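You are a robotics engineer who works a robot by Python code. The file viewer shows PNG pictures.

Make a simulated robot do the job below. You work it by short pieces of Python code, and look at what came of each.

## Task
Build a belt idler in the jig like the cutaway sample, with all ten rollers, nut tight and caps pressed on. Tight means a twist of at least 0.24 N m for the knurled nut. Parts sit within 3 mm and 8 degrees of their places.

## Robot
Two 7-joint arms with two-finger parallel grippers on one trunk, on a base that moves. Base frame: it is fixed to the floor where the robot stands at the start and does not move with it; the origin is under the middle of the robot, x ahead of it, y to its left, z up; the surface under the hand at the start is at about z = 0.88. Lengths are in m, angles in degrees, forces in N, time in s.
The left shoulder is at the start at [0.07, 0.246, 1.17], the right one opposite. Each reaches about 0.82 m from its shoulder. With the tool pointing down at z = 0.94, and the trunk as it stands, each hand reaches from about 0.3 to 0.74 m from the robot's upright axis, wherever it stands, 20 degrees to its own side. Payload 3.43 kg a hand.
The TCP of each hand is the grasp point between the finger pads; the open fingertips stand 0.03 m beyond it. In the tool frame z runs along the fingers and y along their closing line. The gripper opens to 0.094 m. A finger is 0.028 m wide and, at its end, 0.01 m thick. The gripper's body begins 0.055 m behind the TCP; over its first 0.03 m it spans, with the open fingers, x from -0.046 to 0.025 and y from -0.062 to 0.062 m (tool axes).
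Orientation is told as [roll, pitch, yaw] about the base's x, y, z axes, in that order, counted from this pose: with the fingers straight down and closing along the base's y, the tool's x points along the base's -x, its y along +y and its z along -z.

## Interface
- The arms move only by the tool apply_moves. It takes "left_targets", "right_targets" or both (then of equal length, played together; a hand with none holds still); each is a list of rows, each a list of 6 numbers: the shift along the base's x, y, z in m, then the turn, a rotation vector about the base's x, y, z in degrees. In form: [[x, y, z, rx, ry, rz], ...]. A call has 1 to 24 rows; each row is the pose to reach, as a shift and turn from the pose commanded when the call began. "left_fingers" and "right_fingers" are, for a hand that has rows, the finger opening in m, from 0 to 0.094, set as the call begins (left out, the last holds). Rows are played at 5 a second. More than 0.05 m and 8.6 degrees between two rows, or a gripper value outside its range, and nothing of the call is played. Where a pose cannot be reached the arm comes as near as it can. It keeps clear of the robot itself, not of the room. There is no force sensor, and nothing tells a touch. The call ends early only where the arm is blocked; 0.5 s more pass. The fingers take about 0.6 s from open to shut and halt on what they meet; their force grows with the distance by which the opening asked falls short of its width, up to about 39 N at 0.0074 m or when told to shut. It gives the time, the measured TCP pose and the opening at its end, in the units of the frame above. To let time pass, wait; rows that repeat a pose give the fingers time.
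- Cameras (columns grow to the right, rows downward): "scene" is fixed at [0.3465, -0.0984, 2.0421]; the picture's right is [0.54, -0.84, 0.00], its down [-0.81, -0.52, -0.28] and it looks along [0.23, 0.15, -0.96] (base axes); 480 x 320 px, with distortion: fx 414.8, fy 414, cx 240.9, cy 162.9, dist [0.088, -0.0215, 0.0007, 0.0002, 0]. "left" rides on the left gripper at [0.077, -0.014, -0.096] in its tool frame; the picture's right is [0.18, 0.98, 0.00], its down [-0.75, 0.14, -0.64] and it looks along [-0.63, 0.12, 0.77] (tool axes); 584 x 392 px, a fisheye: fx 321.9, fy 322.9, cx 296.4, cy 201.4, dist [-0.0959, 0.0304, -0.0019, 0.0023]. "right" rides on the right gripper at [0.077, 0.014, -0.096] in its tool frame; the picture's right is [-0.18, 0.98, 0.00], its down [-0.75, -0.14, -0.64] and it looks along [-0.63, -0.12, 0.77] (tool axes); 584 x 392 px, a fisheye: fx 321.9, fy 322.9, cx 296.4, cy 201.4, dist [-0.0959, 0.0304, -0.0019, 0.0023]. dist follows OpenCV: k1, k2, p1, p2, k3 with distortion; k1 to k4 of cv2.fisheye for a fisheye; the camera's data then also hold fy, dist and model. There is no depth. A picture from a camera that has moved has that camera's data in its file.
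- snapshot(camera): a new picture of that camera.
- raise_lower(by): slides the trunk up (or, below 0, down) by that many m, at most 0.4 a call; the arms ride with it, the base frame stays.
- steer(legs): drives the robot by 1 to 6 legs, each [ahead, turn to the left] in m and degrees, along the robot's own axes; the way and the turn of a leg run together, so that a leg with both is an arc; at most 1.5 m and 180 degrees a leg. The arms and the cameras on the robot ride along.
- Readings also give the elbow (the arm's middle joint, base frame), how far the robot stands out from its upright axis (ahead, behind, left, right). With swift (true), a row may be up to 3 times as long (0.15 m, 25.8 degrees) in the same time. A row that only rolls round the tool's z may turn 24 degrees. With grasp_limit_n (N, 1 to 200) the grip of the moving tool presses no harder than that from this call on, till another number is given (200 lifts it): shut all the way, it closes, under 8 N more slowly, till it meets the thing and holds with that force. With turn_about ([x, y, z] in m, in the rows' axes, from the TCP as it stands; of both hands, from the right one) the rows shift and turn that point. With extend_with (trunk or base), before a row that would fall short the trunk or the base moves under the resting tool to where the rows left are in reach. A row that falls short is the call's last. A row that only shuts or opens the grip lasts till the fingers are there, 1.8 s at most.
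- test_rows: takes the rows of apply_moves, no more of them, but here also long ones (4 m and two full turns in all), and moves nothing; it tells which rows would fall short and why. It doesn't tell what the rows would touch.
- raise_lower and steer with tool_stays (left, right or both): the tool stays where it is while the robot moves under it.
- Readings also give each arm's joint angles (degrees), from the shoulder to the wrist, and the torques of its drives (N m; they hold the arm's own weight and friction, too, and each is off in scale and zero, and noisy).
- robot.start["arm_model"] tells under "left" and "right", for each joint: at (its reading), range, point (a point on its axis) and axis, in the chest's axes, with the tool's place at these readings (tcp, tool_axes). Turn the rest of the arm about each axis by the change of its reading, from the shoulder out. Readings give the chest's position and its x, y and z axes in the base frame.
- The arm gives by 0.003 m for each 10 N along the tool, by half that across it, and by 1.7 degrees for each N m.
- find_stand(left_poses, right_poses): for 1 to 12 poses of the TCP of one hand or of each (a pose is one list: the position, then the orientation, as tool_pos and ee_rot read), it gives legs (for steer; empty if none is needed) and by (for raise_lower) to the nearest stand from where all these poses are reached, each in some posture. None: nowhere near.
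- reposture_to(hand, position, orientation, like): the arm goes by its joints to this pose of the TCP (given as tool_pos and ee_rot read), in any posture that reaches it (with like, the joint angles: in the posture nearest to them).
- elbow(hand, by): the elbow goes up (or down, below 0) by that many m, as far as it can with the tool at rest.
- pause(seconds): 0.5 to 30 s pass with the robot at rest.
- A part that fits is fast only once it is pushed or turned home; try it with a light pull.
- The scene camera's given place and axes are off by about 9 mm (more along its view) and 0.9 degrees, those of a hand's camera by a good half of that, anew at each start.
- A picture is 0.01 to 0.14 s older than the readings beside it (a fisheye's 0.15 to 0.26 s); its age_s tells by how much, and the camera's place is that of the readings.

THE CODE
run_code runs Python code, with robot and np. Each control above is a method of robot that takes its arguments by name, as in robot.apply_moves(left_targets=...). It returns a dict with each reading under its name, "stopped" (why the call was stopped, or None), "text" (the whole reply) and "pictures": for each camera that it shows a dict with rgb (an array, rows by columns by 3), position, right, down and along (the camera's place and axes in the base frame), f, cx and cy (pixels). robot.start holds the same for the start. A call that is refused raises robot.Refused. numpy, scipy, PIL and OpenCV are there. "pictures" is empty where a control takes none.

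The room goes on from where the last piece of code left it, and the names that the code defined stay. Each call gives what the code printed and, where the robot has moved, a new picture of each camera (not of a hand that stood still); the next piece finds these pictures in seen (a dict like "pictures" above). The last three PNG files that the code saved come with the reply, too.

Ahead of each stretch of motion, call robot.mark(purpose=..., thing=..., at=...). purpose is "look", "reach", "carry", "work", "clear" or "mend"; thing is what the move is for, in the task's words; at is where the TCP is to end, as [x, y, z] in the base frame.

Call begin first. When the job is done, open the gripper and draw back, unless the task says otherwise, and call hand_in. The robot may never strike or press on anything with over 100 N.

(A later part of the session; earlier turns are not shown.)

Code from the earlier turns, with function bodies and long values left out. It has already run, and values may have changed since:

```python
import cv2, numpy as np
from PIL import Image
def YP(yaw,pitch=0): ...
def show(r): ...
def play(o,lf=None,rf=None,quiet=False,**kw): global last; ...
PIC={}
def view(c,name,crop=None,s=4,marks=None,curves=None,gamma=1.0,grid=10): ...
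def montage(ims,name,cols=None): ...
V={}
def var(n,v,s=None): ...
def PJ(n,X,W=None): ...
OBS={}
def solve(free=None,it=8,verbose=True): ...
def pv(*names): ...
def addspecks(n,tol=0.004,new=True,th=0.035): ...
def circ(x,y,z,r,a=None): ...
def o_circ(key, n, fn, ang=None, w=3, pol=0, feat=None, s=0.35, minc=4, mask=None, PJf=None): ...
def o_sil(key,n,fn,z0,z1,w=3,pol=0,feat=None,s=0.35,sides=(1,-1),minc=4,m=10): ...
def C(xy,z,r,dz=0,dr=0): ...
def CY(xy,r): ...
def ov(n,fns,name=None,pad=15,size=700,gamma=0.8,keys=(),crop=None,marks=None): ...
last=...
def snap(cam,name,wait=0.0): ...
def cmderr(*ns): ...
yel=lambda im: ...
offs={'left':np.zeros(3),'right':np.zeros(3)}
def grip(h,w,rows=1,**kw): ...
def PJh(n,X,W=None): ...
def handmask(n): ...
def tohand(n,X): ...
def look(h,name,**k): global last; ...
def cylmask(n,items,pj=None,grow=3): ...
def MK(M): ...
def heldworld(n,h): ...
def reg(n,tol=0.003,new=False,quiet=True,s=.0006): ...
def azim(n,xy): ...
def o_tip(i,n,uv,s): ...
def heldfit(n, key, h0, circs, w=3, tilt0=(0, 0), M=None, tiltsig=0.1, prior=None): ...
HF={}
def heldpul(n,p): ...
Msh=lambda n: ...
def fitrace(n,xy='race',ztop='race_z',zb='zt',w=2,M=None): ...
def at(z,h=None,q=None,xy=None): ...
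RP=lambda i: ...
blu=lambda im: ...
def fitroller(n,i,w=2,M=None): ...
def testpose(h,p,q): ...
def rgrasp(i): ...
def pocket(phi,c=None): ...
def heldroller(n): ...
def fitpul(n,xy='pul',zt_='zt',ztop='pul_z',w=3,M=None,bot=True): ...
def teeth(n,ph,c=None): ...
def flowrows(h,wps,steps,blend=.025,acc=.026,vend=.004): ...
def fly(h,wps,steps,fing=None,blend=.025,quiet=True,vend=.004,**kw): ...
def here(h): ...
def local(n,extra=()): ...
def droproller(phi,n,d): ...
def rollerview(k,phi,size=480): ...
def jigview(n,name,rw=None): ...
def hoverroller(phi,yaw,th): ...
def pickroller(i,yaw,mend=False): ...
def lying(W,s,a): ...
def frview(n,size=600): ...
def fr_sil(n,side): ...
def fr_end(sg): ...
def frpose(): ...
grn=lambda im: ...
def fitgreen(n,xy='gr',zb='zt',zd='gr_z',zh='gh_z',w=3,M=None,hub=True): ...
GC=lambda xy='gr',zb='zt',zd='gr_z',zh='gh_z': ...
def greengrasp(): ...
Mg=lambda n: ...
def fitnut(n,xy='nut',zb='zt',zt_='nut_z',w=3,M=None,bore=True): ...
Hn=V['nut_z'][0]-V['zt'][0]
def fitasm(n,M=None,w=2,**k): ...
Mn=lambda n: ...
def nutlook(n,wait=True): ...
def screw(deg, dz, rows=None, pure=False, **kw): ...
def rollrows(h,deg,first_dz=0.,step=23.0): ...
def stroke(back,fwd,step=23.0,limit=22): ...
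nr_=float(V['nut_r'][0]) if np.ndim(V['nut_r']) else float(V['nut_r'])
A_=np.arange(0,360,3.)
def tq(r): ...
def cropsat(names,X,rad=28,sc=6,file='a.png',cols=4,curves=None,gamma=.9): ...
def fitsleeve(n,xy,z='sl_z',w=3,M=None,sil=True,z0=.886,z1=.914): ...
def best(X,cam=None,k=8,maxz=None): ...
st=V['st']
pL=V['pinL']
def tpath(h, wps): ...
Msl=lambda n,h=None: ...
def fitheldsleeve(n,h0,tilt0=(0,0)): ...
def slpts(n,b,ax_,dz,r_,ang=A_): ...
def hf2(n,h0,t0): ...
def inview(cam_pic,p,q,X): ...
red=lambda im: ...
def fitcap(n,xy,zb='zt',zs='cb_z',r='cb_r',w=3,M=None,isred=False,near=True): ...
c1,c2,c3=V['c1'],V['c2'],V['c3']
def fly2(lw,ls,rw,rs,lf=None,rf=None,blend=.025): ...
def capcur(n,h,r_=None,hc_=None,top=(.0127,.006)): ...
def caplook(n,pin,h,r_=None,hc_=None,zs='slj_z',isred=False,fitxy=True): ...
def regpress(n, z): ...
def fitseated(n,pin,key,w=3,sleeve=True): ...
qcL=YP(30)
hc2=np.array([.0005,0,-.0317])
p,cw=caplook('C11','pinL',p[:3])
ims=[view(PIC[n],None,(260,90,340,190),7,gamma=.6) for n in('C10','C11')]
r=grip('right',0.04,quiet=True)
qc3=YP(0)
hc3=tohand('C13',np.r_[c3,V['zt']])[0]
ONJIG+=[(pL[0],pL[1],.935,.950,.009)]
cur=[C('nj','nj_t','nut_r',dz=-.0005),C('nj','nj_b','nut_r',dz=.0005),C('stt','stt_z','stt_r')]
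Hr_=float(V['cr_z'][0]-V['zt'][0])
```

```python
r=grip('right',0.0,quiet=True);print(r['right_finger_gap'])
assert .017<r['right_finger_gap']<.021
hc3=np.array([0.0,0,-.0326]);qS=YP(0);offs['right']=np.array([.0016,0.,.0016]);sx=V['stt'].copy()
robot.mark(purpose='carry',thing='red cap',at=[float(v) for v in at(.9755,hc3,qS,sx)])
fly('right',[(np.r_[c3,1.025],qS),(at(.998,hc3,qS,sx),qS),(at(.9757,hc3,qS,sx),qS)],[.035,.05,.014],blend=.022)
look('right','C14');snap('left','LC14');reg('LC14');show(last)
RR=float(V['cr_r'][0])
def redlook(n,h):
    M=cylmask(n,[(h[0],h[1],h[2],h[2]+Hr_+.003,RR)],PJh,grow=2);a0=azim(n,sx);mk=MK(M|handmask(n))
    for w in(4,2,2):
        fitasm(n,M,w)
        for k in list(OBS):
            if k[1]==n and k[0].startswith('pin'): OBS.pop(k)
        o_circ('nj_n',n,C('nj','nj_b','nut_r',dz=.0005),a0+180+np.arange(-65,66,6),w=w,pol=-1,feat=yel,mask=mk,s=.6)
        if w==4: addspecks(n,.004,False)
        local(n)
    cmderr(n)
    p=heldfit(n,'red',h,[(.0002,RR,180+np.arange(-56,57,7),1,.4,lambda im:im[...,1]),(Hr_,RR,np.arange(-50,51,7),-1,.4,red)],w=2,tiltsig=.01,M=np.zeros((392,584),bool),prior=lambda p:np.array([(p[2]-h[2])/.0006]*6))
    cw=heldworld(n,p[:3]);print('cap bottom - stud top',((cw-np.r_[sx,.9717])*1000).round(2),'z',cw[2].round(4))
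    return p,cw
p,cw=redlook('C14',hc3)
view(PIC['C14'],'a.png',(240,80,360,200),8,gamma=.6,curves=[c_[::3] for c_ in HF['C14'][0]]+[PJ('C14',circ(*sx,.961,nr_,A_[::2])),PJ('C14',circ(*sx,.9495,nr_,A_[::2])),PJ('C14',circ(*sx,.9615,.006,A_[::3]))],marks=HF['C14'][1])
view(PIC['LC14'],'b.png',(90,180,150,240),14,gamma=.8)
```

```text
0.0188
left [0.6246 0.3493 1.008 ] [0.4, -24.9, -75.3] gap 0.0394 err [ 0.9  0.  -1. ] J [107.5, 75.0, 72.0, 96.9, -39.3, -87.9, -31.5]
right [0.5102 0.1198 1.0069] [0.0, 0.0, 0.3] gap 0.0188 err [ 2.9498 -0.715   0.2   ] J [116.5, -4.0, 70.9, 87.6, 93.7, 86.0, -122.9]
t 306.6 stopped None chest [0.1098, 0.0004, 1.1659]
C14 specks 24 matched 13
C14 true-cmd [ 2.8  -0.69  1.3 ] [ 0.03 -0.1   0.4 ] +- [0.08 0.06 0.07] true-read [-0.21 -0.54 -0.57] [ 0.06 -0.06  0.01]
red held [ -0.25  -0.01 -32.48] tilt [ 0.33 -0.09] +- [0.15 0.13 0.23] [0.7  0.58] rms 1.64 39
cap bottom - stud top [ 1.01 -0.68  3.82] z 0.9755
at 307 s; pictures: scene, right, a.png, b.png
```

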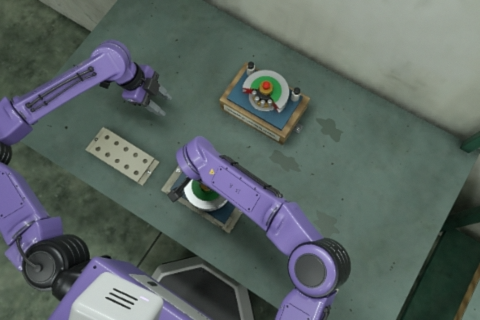

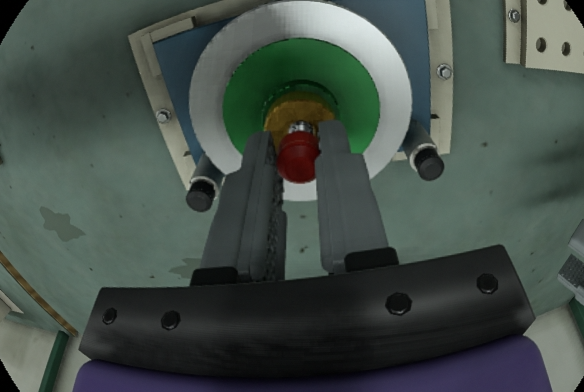

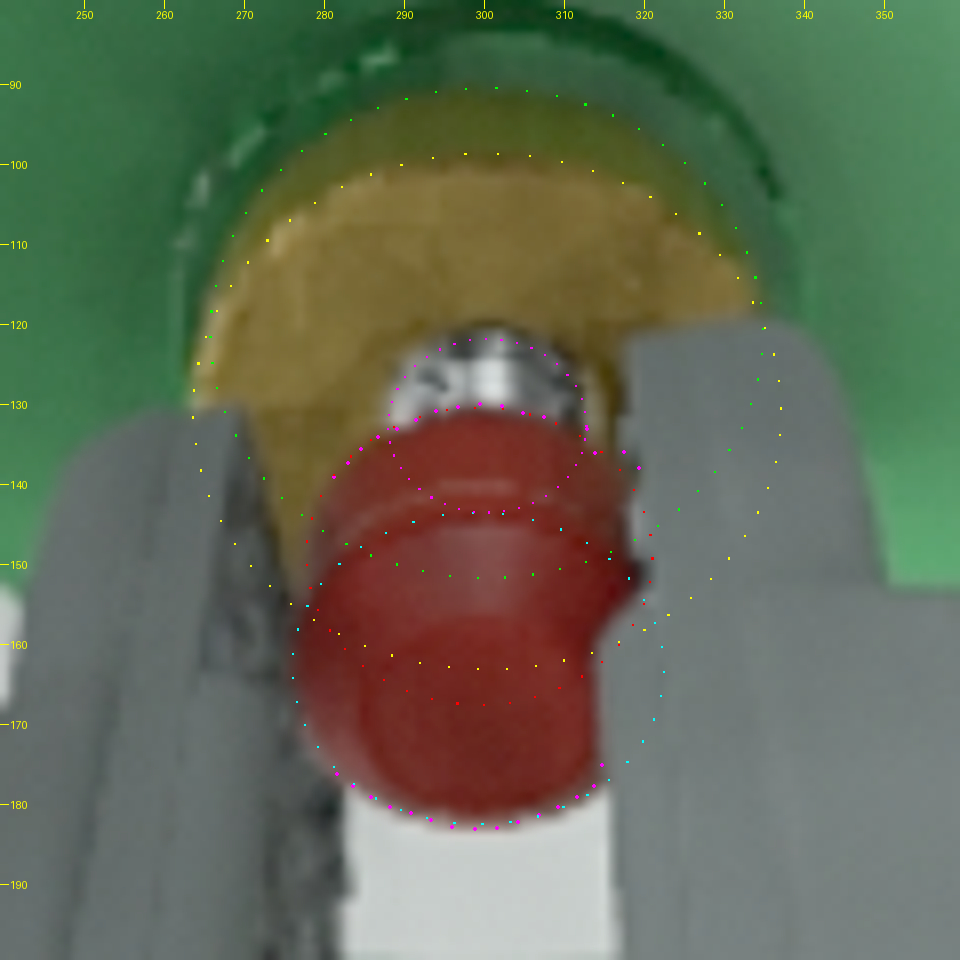

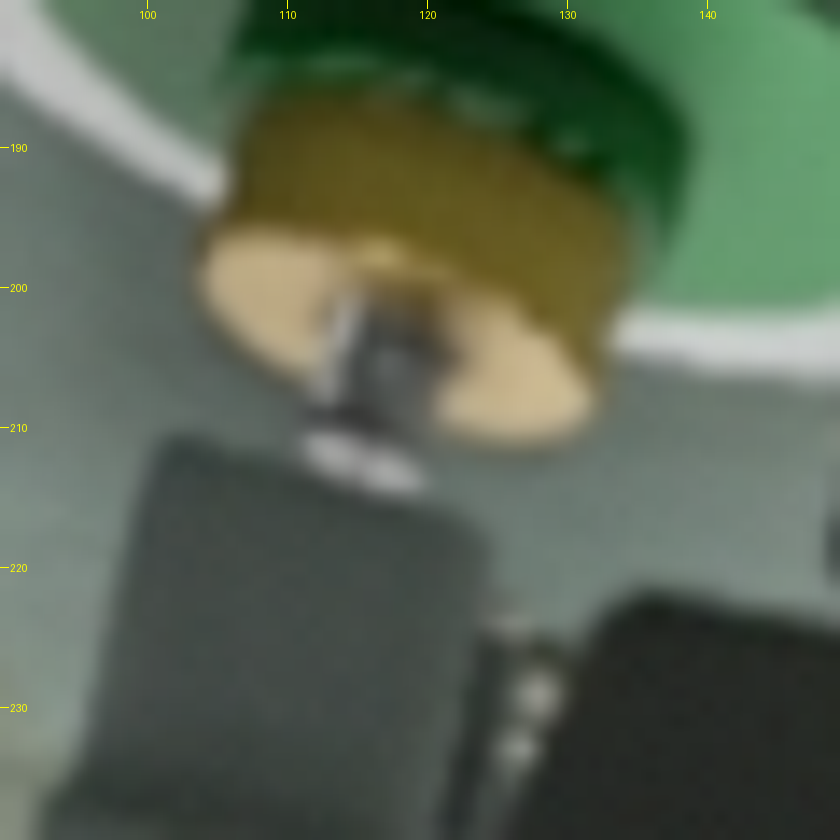

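```python
hc3=np.array([-.0002,0,-.0325]);offs['right']=np.array([.0027,-.0006,.0013])
robot.mark(purpose='work',thing='red cap',at=[float(v) for v in at(.9628,hc3,qS,sx)])
print(last['right_joint torques'])
r=play({'right':[(at(z,hc3,qS,sx)-offs['right'],qS) for z in(.9745,.9725,.970,.967)]},quiet=True);print(r['stopped'],r['right_joint torques'])
look('right','C15')
regpress('C15',1.001);p,cw=redlook('C15',hc3);p,cw=redlook('C15',p[:3]);show(last)
view(PIC['C15'],'a.png',(240,80,360,200),7,gamma=.6,curves=[c_[::3] for c_ in HF['C15'][0]]+[PJ('C15',circ(*sx,.961,nr_,A_[::2]))])
```

```text
[13.71, 4.91, 7.91, -3.71, 0.15, 0.12, -0.05]
None [13.07, 4.38, 7.38, -3.17, 0.07, 0.03, -0.06]
C15 specks 21 matched 12
C15 true-cmd [ 2.33 -0.1   0.84] [ 0.06 -0.11  0.4 ] +- [0.09 0.08 0.07] true-read [-0.65 -0.09  1.74] [-0.02 -0.03  0.05]
red held [ -0.1   -0.07 -32.28] tilt [0.08 0.07] +- [0.18 0.13 0.25] [0.58 0.57] rms 1.28 31
cap bottom - stud top [-0.2   0.46 -4.94] z 0.9668
C15 specks 21 matched 13
C15 true-cmd [ 2.34 -0.11  0.84] [ 0.06 -0.11  0.4 ] +- [0.09 0.08 0.07] true-read [-0.64 -0.09  1.74] [-0.02 -0.03  0.05]
red held [ -0.23  -0.02 -32.09] tilt [0.09 0.05] +- [0.18 0.13 0.25] [0.58 0.57] rms 1.28 31
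cap bottom - stud top [-0.33  0.5  -4.75] z 0.9669
left [0.6246 0.3492 1.008 ] [0.4, -24.9, -75.3] gap 0.0394 err [ 0.9 -0.1 -1. ] J [107.5, 75.0, 72.0, 96.9, -39.3, -87.9, -31.5]
right [0.508  0.1203 0.9994] [0.0, 0.0, 0.3] gap 0.0188 err [ 1.6498 -0.815   1.2   ] J [115.6, -4.3, 70.5, 87.7, 93.1, 85.0, -122.0]
t 308.5 stopped None chest [0.1098, 0.0003, 1.1659]
at 308 s; pictures: scene, right, a.png
```

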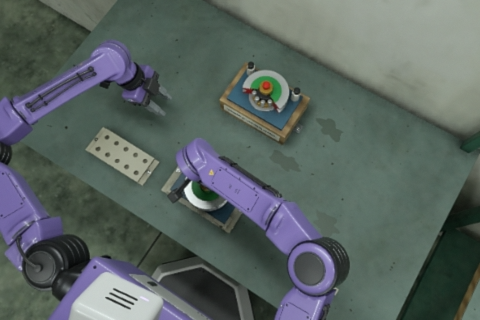

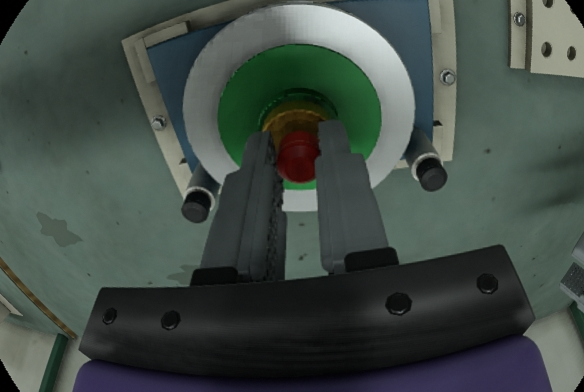

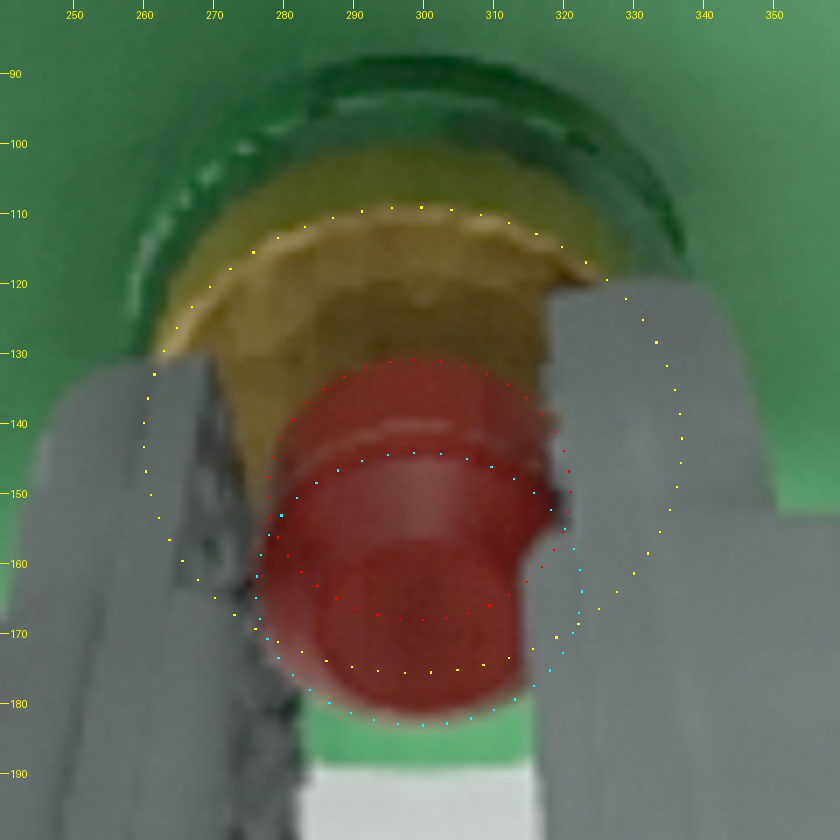

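```python
r=play({'right':[(at(z,hc3,qS,sx)-offs['right'],qS) for z in(.964,.961,.958,.955)]},quiet=True);print(r['stopped'],r['right_joint torques'])
look('right','C16');snap('left','LC16');reg('LC16')
regpress('C16',.9955);p,cw=redlook('C16',hc3);p,cw=redlook('C16',p[:3]);show(last)
im1=view(PIC['C16'],None,(240,80,360,200),6,gamma=.6,curves=[c_[::3] for c_ in HF['C16'][0]]+[PJ('C16',circ(*sx,.961,nr_,A_[::2]))])
im2=view(PIC['LC16'],None,(90,175,150,235),12,gamma=.8)
montage([im1,im2],'a.png')
```

```text
None [7.71, 1.1, 3.03, -1.44, 0.25, -0.09, -0.08]
C16 specks 18 matched 13
C16 true-cmd [2.45 0.01 8.55] [ 0.07 -0.32  0.26] +- [0.08 0.07 0.07] true-read [-0.59 -1.76 -0.67] [ 0.1  -0.01 -0.06]
red held [  0.1    0.06 -32.4 ] tilt [ 0.17 -0.  ] +- [0.2  0.14 0.25] [0.61 0.57] rms 1.45 25
cap bottom - stud top [ 0.24  0.71 -9.35] z 0.9624
C16 specks 18 matched 13
C16 true-cmd [2.45 0.01 8.55] [ 0.07 -0.32  0.26] +- [0.08 0.07 0.07] true-read [-0.58 -1.76 -0.67] [ 0.1  -0.02 -0.06]
red held [  0.03   0.07 -32.3 ] tilt [ 0.17 -0.  ] +- [0.2  0.14 0.25] [0.61 0.57] rms 1.43 25
cap bottom - stud top [ 0.17  0.73 -9.25] z 0.9624
left [0.6237 0.348  1.009 ] [0.5, -24.9, -75.2] gap 0.0394 err [ 0.  -1.3 -0. ] J [107.5, 75.0, 72.0, 96.9, -39.4, -87.9, -31.6]
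right [0.5084 0.1197 0.9945] [0.2, -0.3, 0.3] gap 0.0188 err [ 2.0498 -1.415   8.3   ] J [115.0, -4.6, 70.2, 87.5, 92.7, 84.5, -121.6]
t 310.0 stopped None chest [0.1091, -0.0009, 1.1663]
at 310 s; pictures: scene, right, a.png
```

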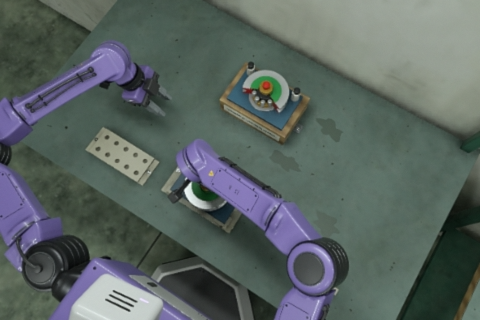

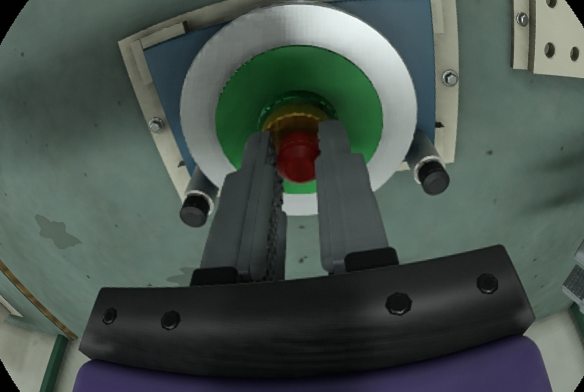

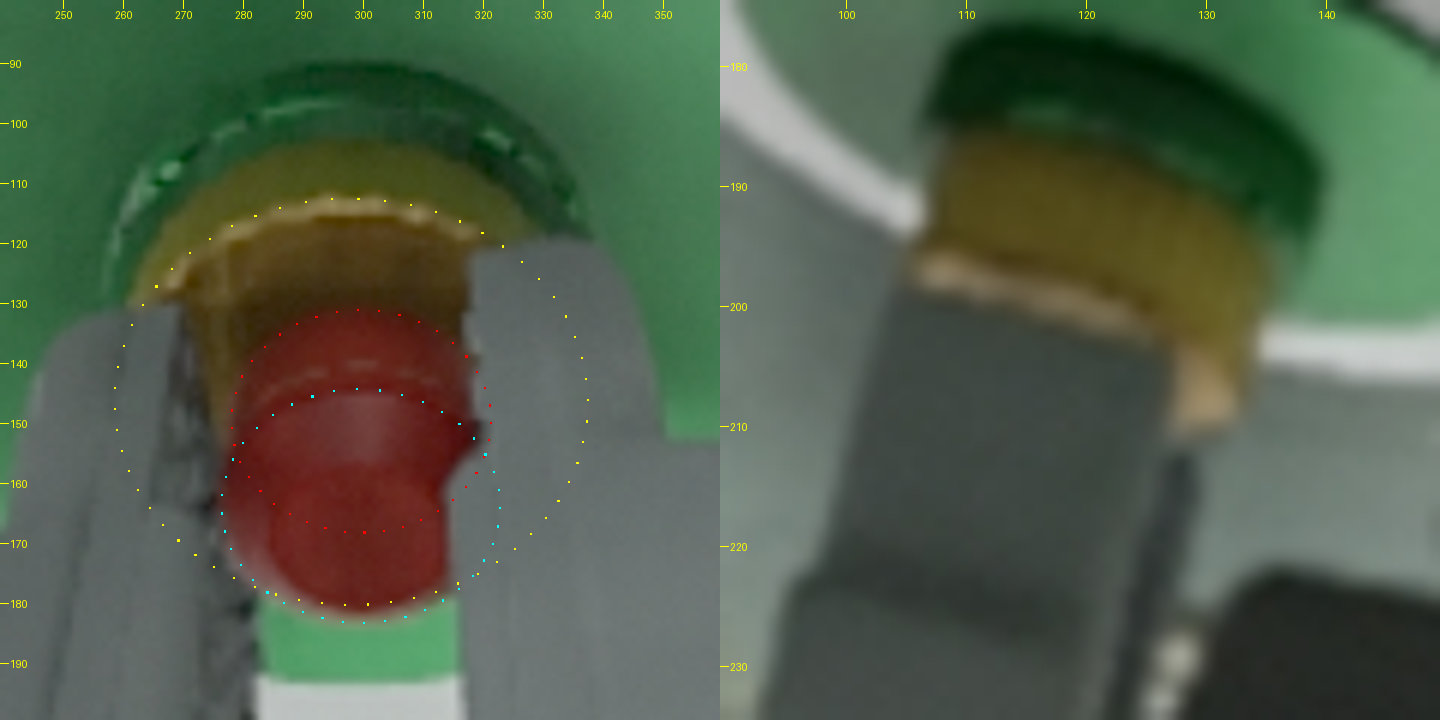

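```python
r=play({'right':[(at(z,hc3,qS,sx)-offs['right'],qS) for z in(.959,.963,.9652)]},quiet=True);print(r['stopped'],r['right_joint torques'])
look('right','C17')
regpress('C17',.9955);p,cw=redlook('C17',hc3);p,cw=redlook('C17',p[:3]);print(last['right_joint torques'])
ims=[view(PIC[n],None,(250,85,350,195),6,gamma=.6) for n in('C16','C17')]
montage(ims,'a.png',2)
tpath('right',[(np.r_[sx,1.05],YP(0)),((.49,-.10,1.08),YP(0))])
```

```text
None [14.98, 4.96, 9.47, -5.3, 0.17, -0.12, -0.11]
C17 specks 19 matched 14
C17 true-cmd [ 2.5  -0.56 -1.01] [-0.03 -0.09  0.39] +- [0.08 0.07 0.06] true-read [ 0.28  0.4  -1.76] [-0.02  0.02 -0.03]
red held [  0.07   0.02 -32.38] tilt [0.13 0.01] +- [0.2  0.13 0.25] [0.59 0.57] rms 1.42 26
cap bottom - stud top [ 0.12  0.04 -8.7 ] z 0.963
C17 specks 19 matched 14
C17 true-cmd [ 2.5  -0.56 -1.01] [-0.03 -0.09  0.39] +- [0.08 0.07 0.06] true-read [ 0.28  0.4  -1.76] [-0.02  0.02 -0.03]
red held [ -0.01   0.04 -32.27] tilt [0.14 0.01] +- [0.2  0.13 0.25] [0.59 0.57] rms 1.4 26
cap bottom - stud top [ 0.04  0.06 -8.58] z 0.9631
[13.61, 5.17, 7.72, -3.96, 0.08, 0.03, -0.09]
every row is in reach
at 311 s; pictures: scene, a.png
```

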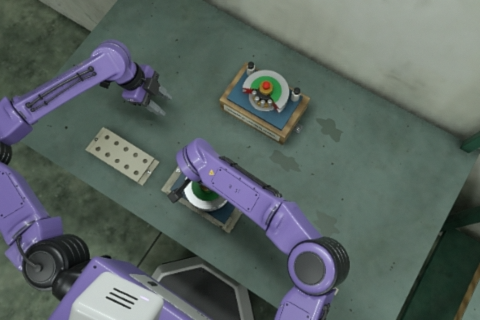

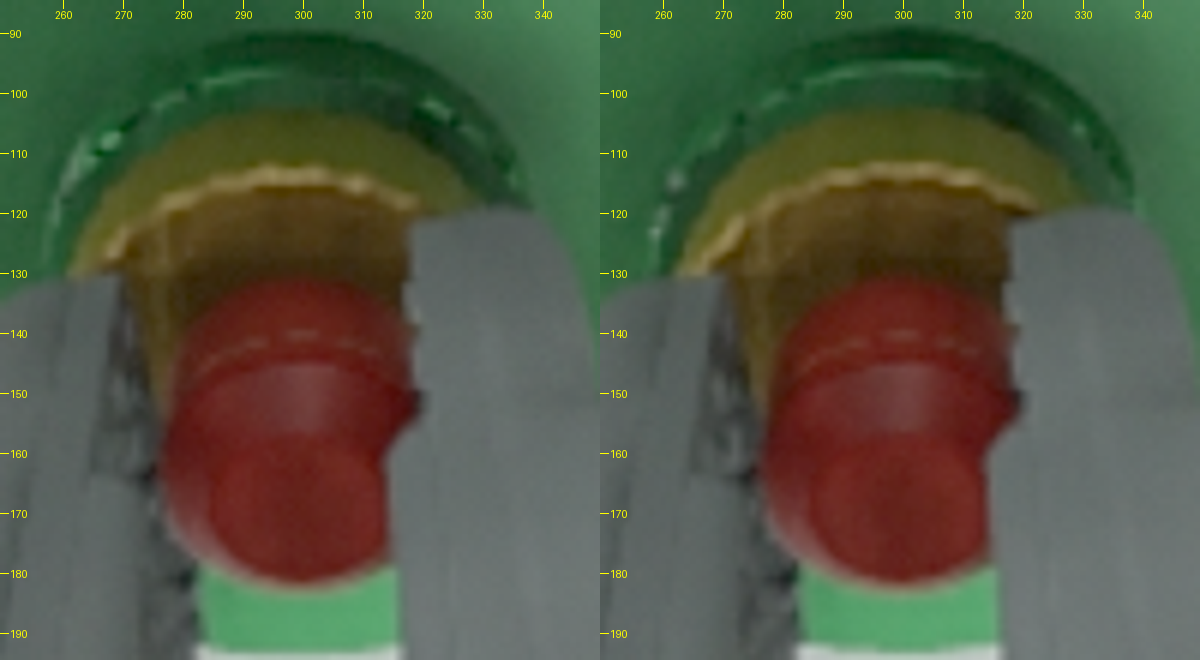

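```python
r=robot.snapshot(camera='right');print(r['text'][:900])
snap('right','C18');reg('C18');snap('left','LC18');reg('LC18')
regpress('C18',.9962);p,cw=redlook('C18',hc3);p,cw=redlook('C18',p[:3])
ims=[view(PIC[n],None,(250,85,350,195),4.5,gamma=.6) for n in('C16','C17','C18')]
montage(ims,'a.png',3)
montage([view(PIC[n],None,(90,175,150,235),10,gamma=.8) for n in('LC16','LC18')],'b.png')
```

```text
taken
C18 specks 20 matched 15
C18 true-cmd [ 2.51 -0.54 -1.01] [-0.04 -0.07  0.38] +- [0.07 0.07 0.06] true-read [ 0.29  0.42 -1.75] [-0.03  0.03 -0.04]
red held [  0.05   0.   -32.37] tilt [0.1  0.03] +- [0.2  0.14 0.25] [0.58 0.57] rms 1.43 26
cap bottom - stud top [ 0.1   0.04 -8.67] z 0.963
C18 specks 20 matched 15
C18 true-cmd [ 2.51 -0.54 -1.01] [-0.04 -0.07  0.38] +- [0.07 0.07 0.06] true-read [ 0.29  0.42 -1.75] [-0.03  0.03 -0.04]
red held [ -0.05   0.03 -32.23] tilt [0.1  0.02] +- [0.2  0.14 0.25] [0.58 0.57] rms 1.41 26
cap bottom - stud top [ 0.01  0.06 -8.54] z 0.9632
at 311 s; pictures: a.png, b.png
```

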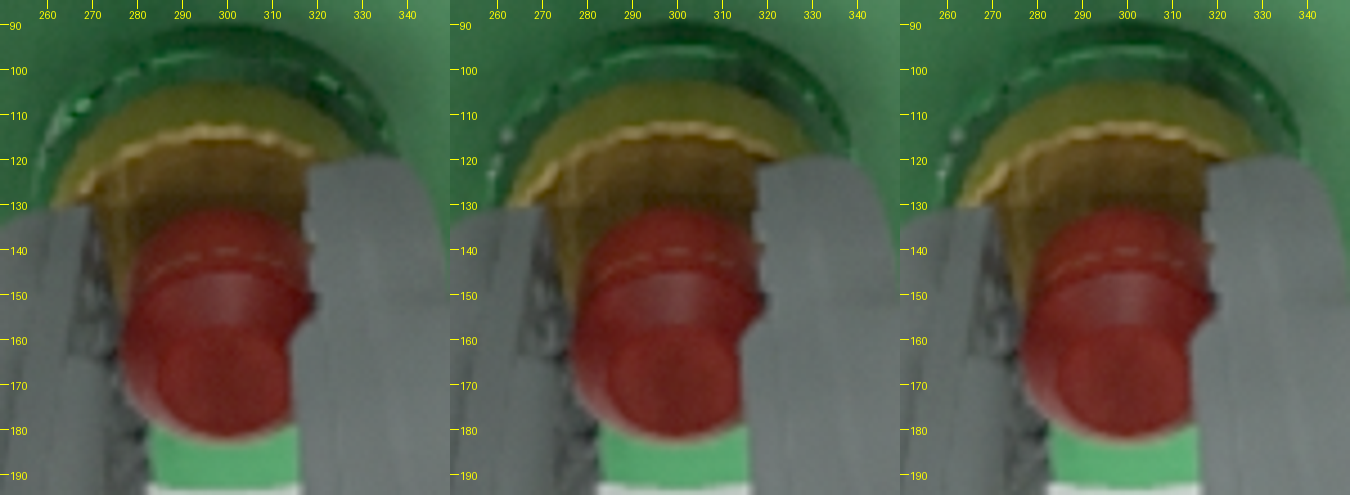

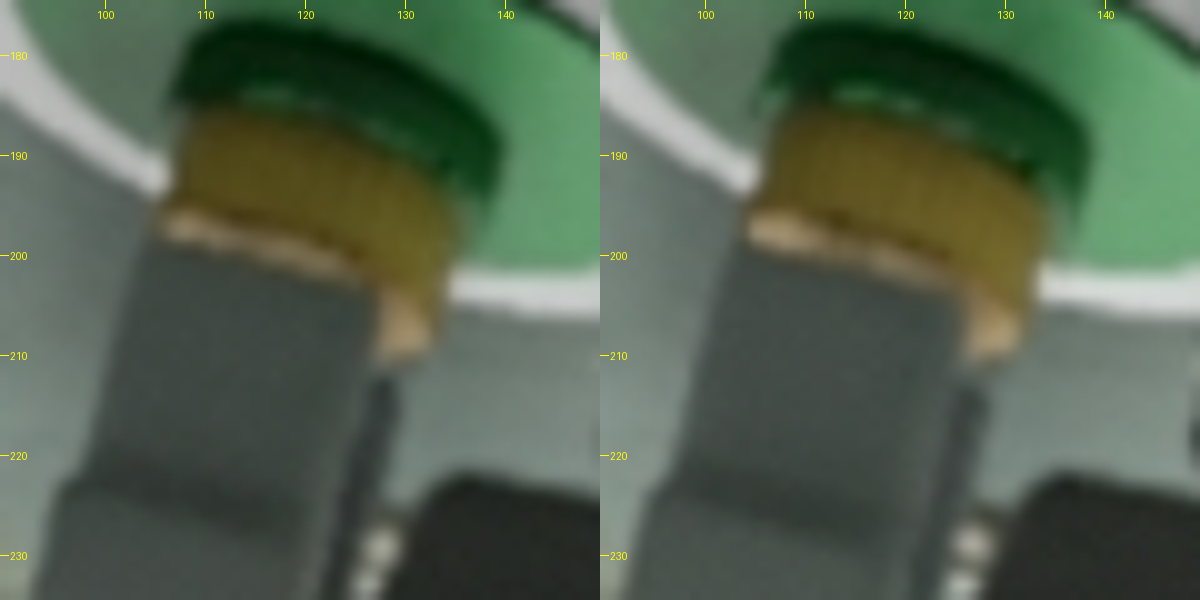

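```python
robot.mark(purpose='clear',thing='red cap',at=[.49,-.10,1.08])
r=grip('right',0.06,quiet=True);print(r['right_joint torques'])
snap('right','C19');reg('C19');snap('left','LC19');reg('LC19')
regpress('C19',.997)
M=cylmask('C19',[(sx[0],sx[1],.962,.979,.0098)]);a0=azim('C19',sx)
for w in(4,2,2):
    fitasm('C19',M,w);addspecks('C19',.004,False);local('C19')
cmderr('C19')
var('red_z',.9628)
for w in(3,2):
    o_circ('redn','C19',C('stt','red_z','cr_r',dz=.0002),a0+180+np.arange(-70,71,10),w=w,pol=1,feat=lambda im:im[...,1],s=.5,minc=2)
    o_circ('redf','C19',C('stt','red_z','cr_r',dz=Hr_),a0+np.arange(-80,81,10),w=w,pol=-1,feat=red,s=.5)
    solve(['red_z'],verbose=False)
pv('red_z')
ov('C19',[C('stt','red_z','cr_r'),C('stt','red_z','cr_r',dz=Hr_),C('nj','nj_t','nut_r',dz=-.0005)],'a.png',pad=25)
```

```text
[12.86, 4.38, 7.31, -3.61, 0.13, 0.08, -0.07]
C19 specks 20 matched 13
C19 specks 20 matched 15
C19 specks 20 matched 15
C19 true-cmd [ 1.96 -0.33  1.36] [ 0.12 -0.15  0.36] +- [0.1  0.07 0.07] true-read [-1.34  0.41  0.44] [ 0.1  -0.06 -0.04]
red_z [962.84] +- [0.11]
at 312 s; pictures: scene, right, a.png
```

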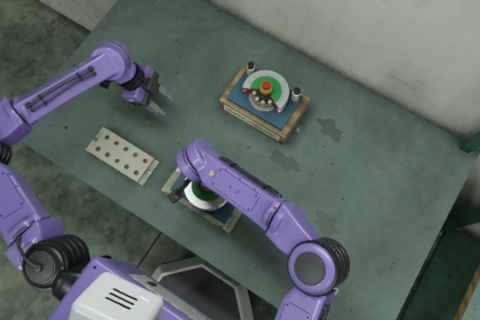

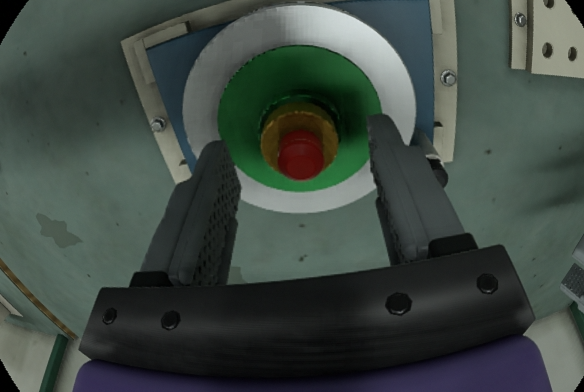

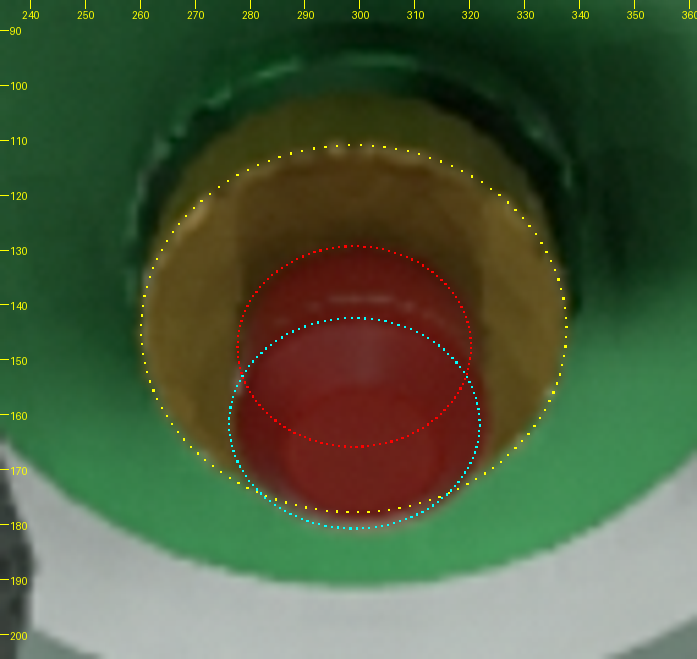

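```python
fly('right',[(np.r_[sx,1.06],YP(0)),((.49,-.11,1.07),YP(0))],[.03,.05],blend=.03)
look('right','Z1');snap('left','LZ1');reg('LZ1');snap('scene','sceneZ');show(last)
view(PIC['LZ1'],'a.png',(60,90,240,240),6,gamma=.8)
im1=view(PIC['sceneZ'],None,(150,40,330,245),5)
im2=view(PIC['Z1'],None,(420,60,584,260),5)
montage([im1,im2],'b.png')
montage([Image.fromarray(PIC[n]['rgb']).resize((960,640),Image.LANCZOS) for n in('scene0','sceneZ')],'c.png',1)
```

```text
left [0.6251 0.3484 1.0072] [0.5, -24.9, -75.3] gap 0.0394 err [ 1.4 -0.9 -1.8] J [107.6, 75.0, 72.0, 96.9, -39.3, -88.0, -31.5]
right [ 0.4886 -0.1094  1.0684] [0.1, -0.1, 0.4] gap 0.0605 err [ 1.3  0.  -0.3] J [132.7, 41.1, 64.5, 123.6, 91.1, 92.9, -136.0]
t 314.9 stopped None chest [0.1102, 0.0012, 1.1657]
at 315 s; pictures: scene, right, a.png, b.png, c.png
```

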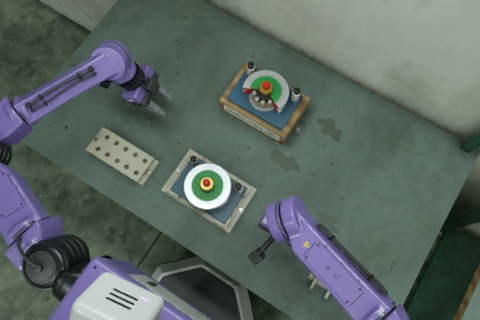

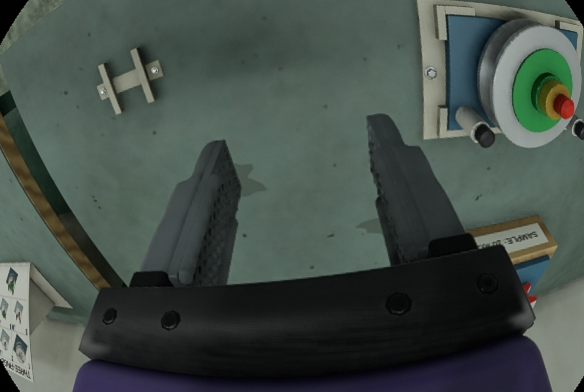

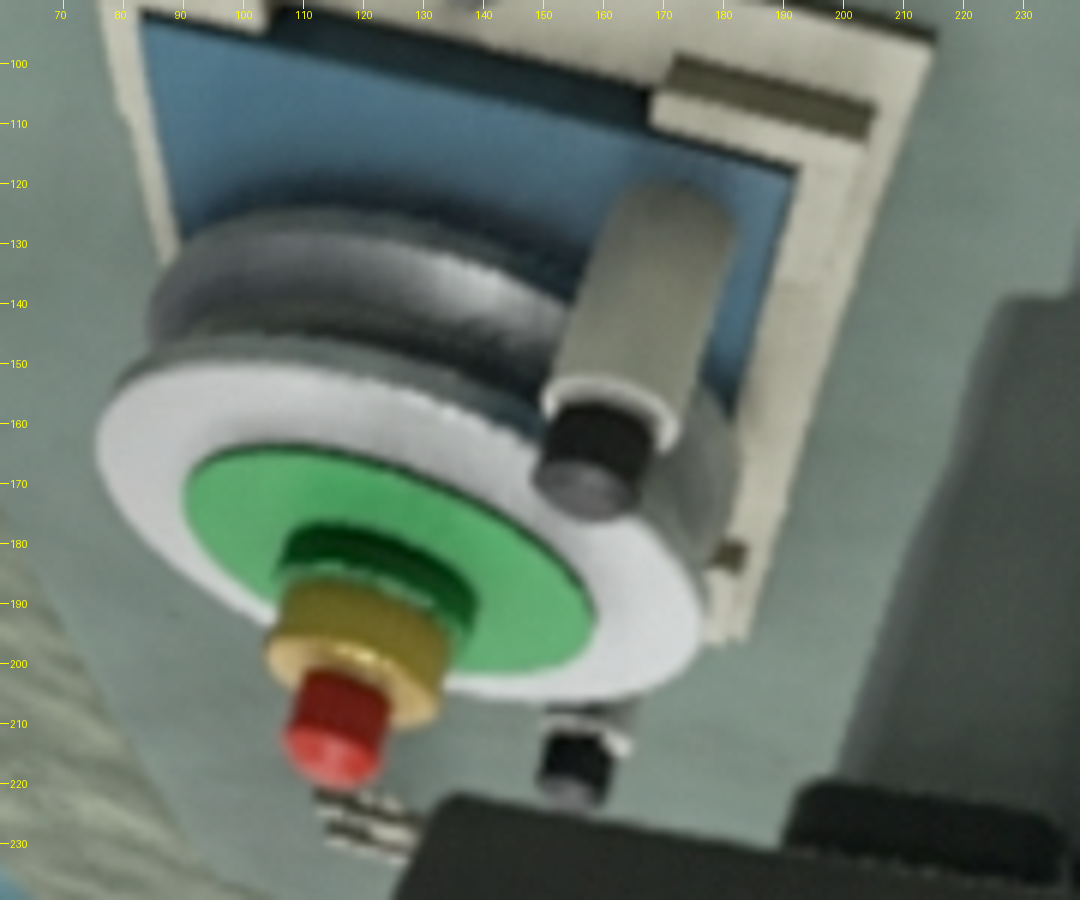

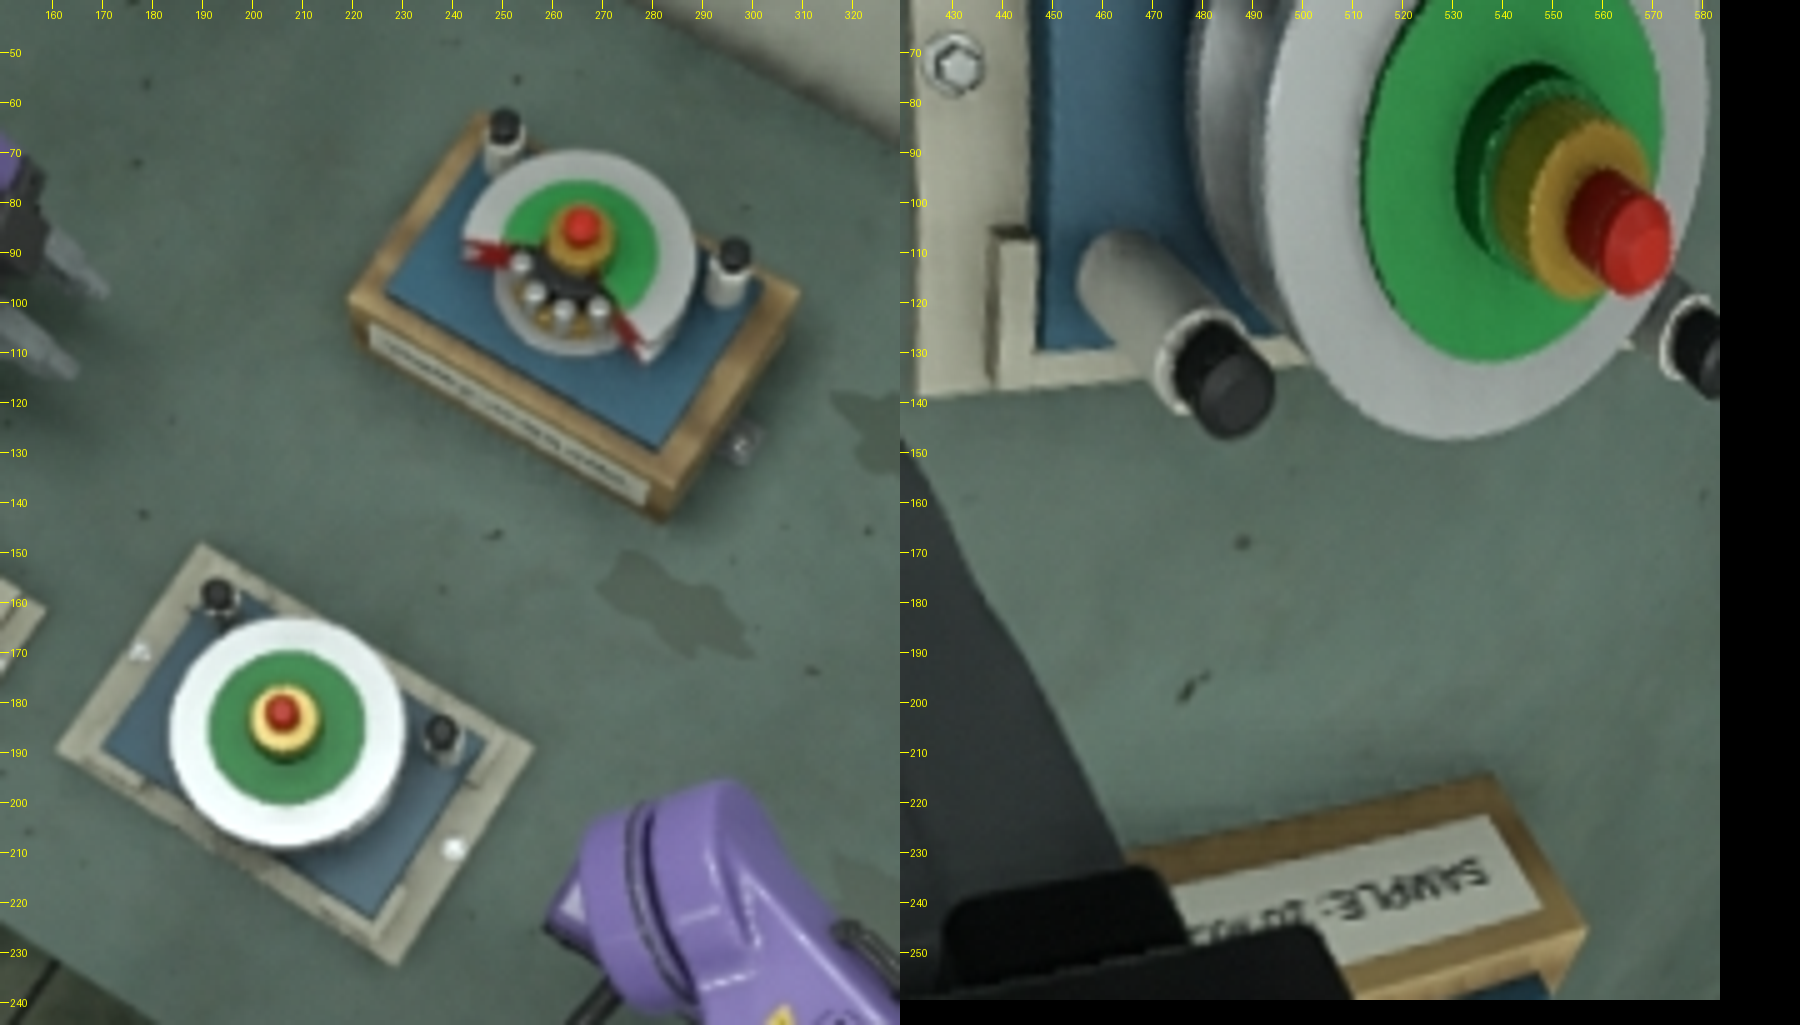

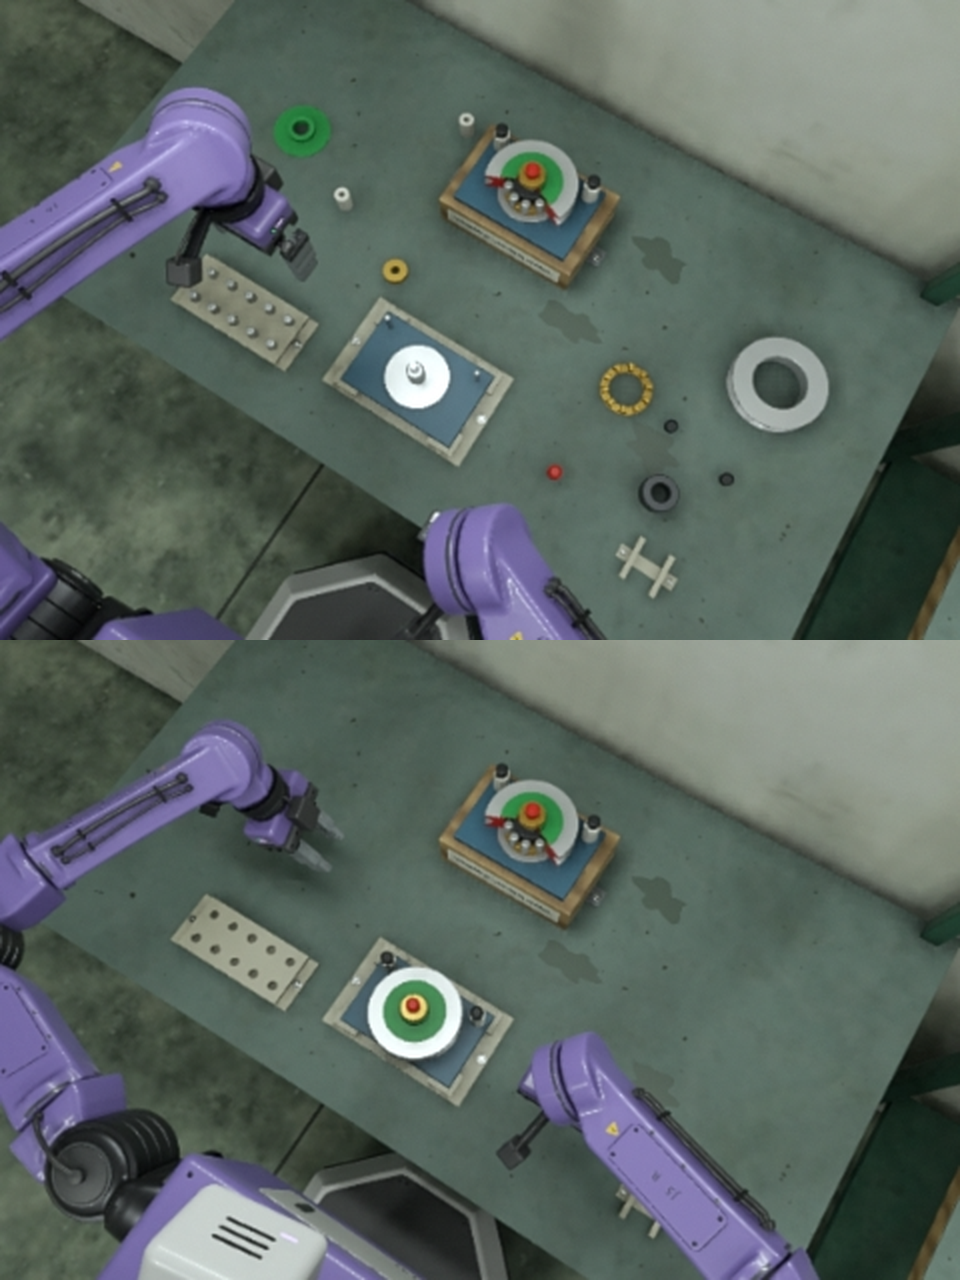

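Request:
hand_in()

```text
Handed in.
```

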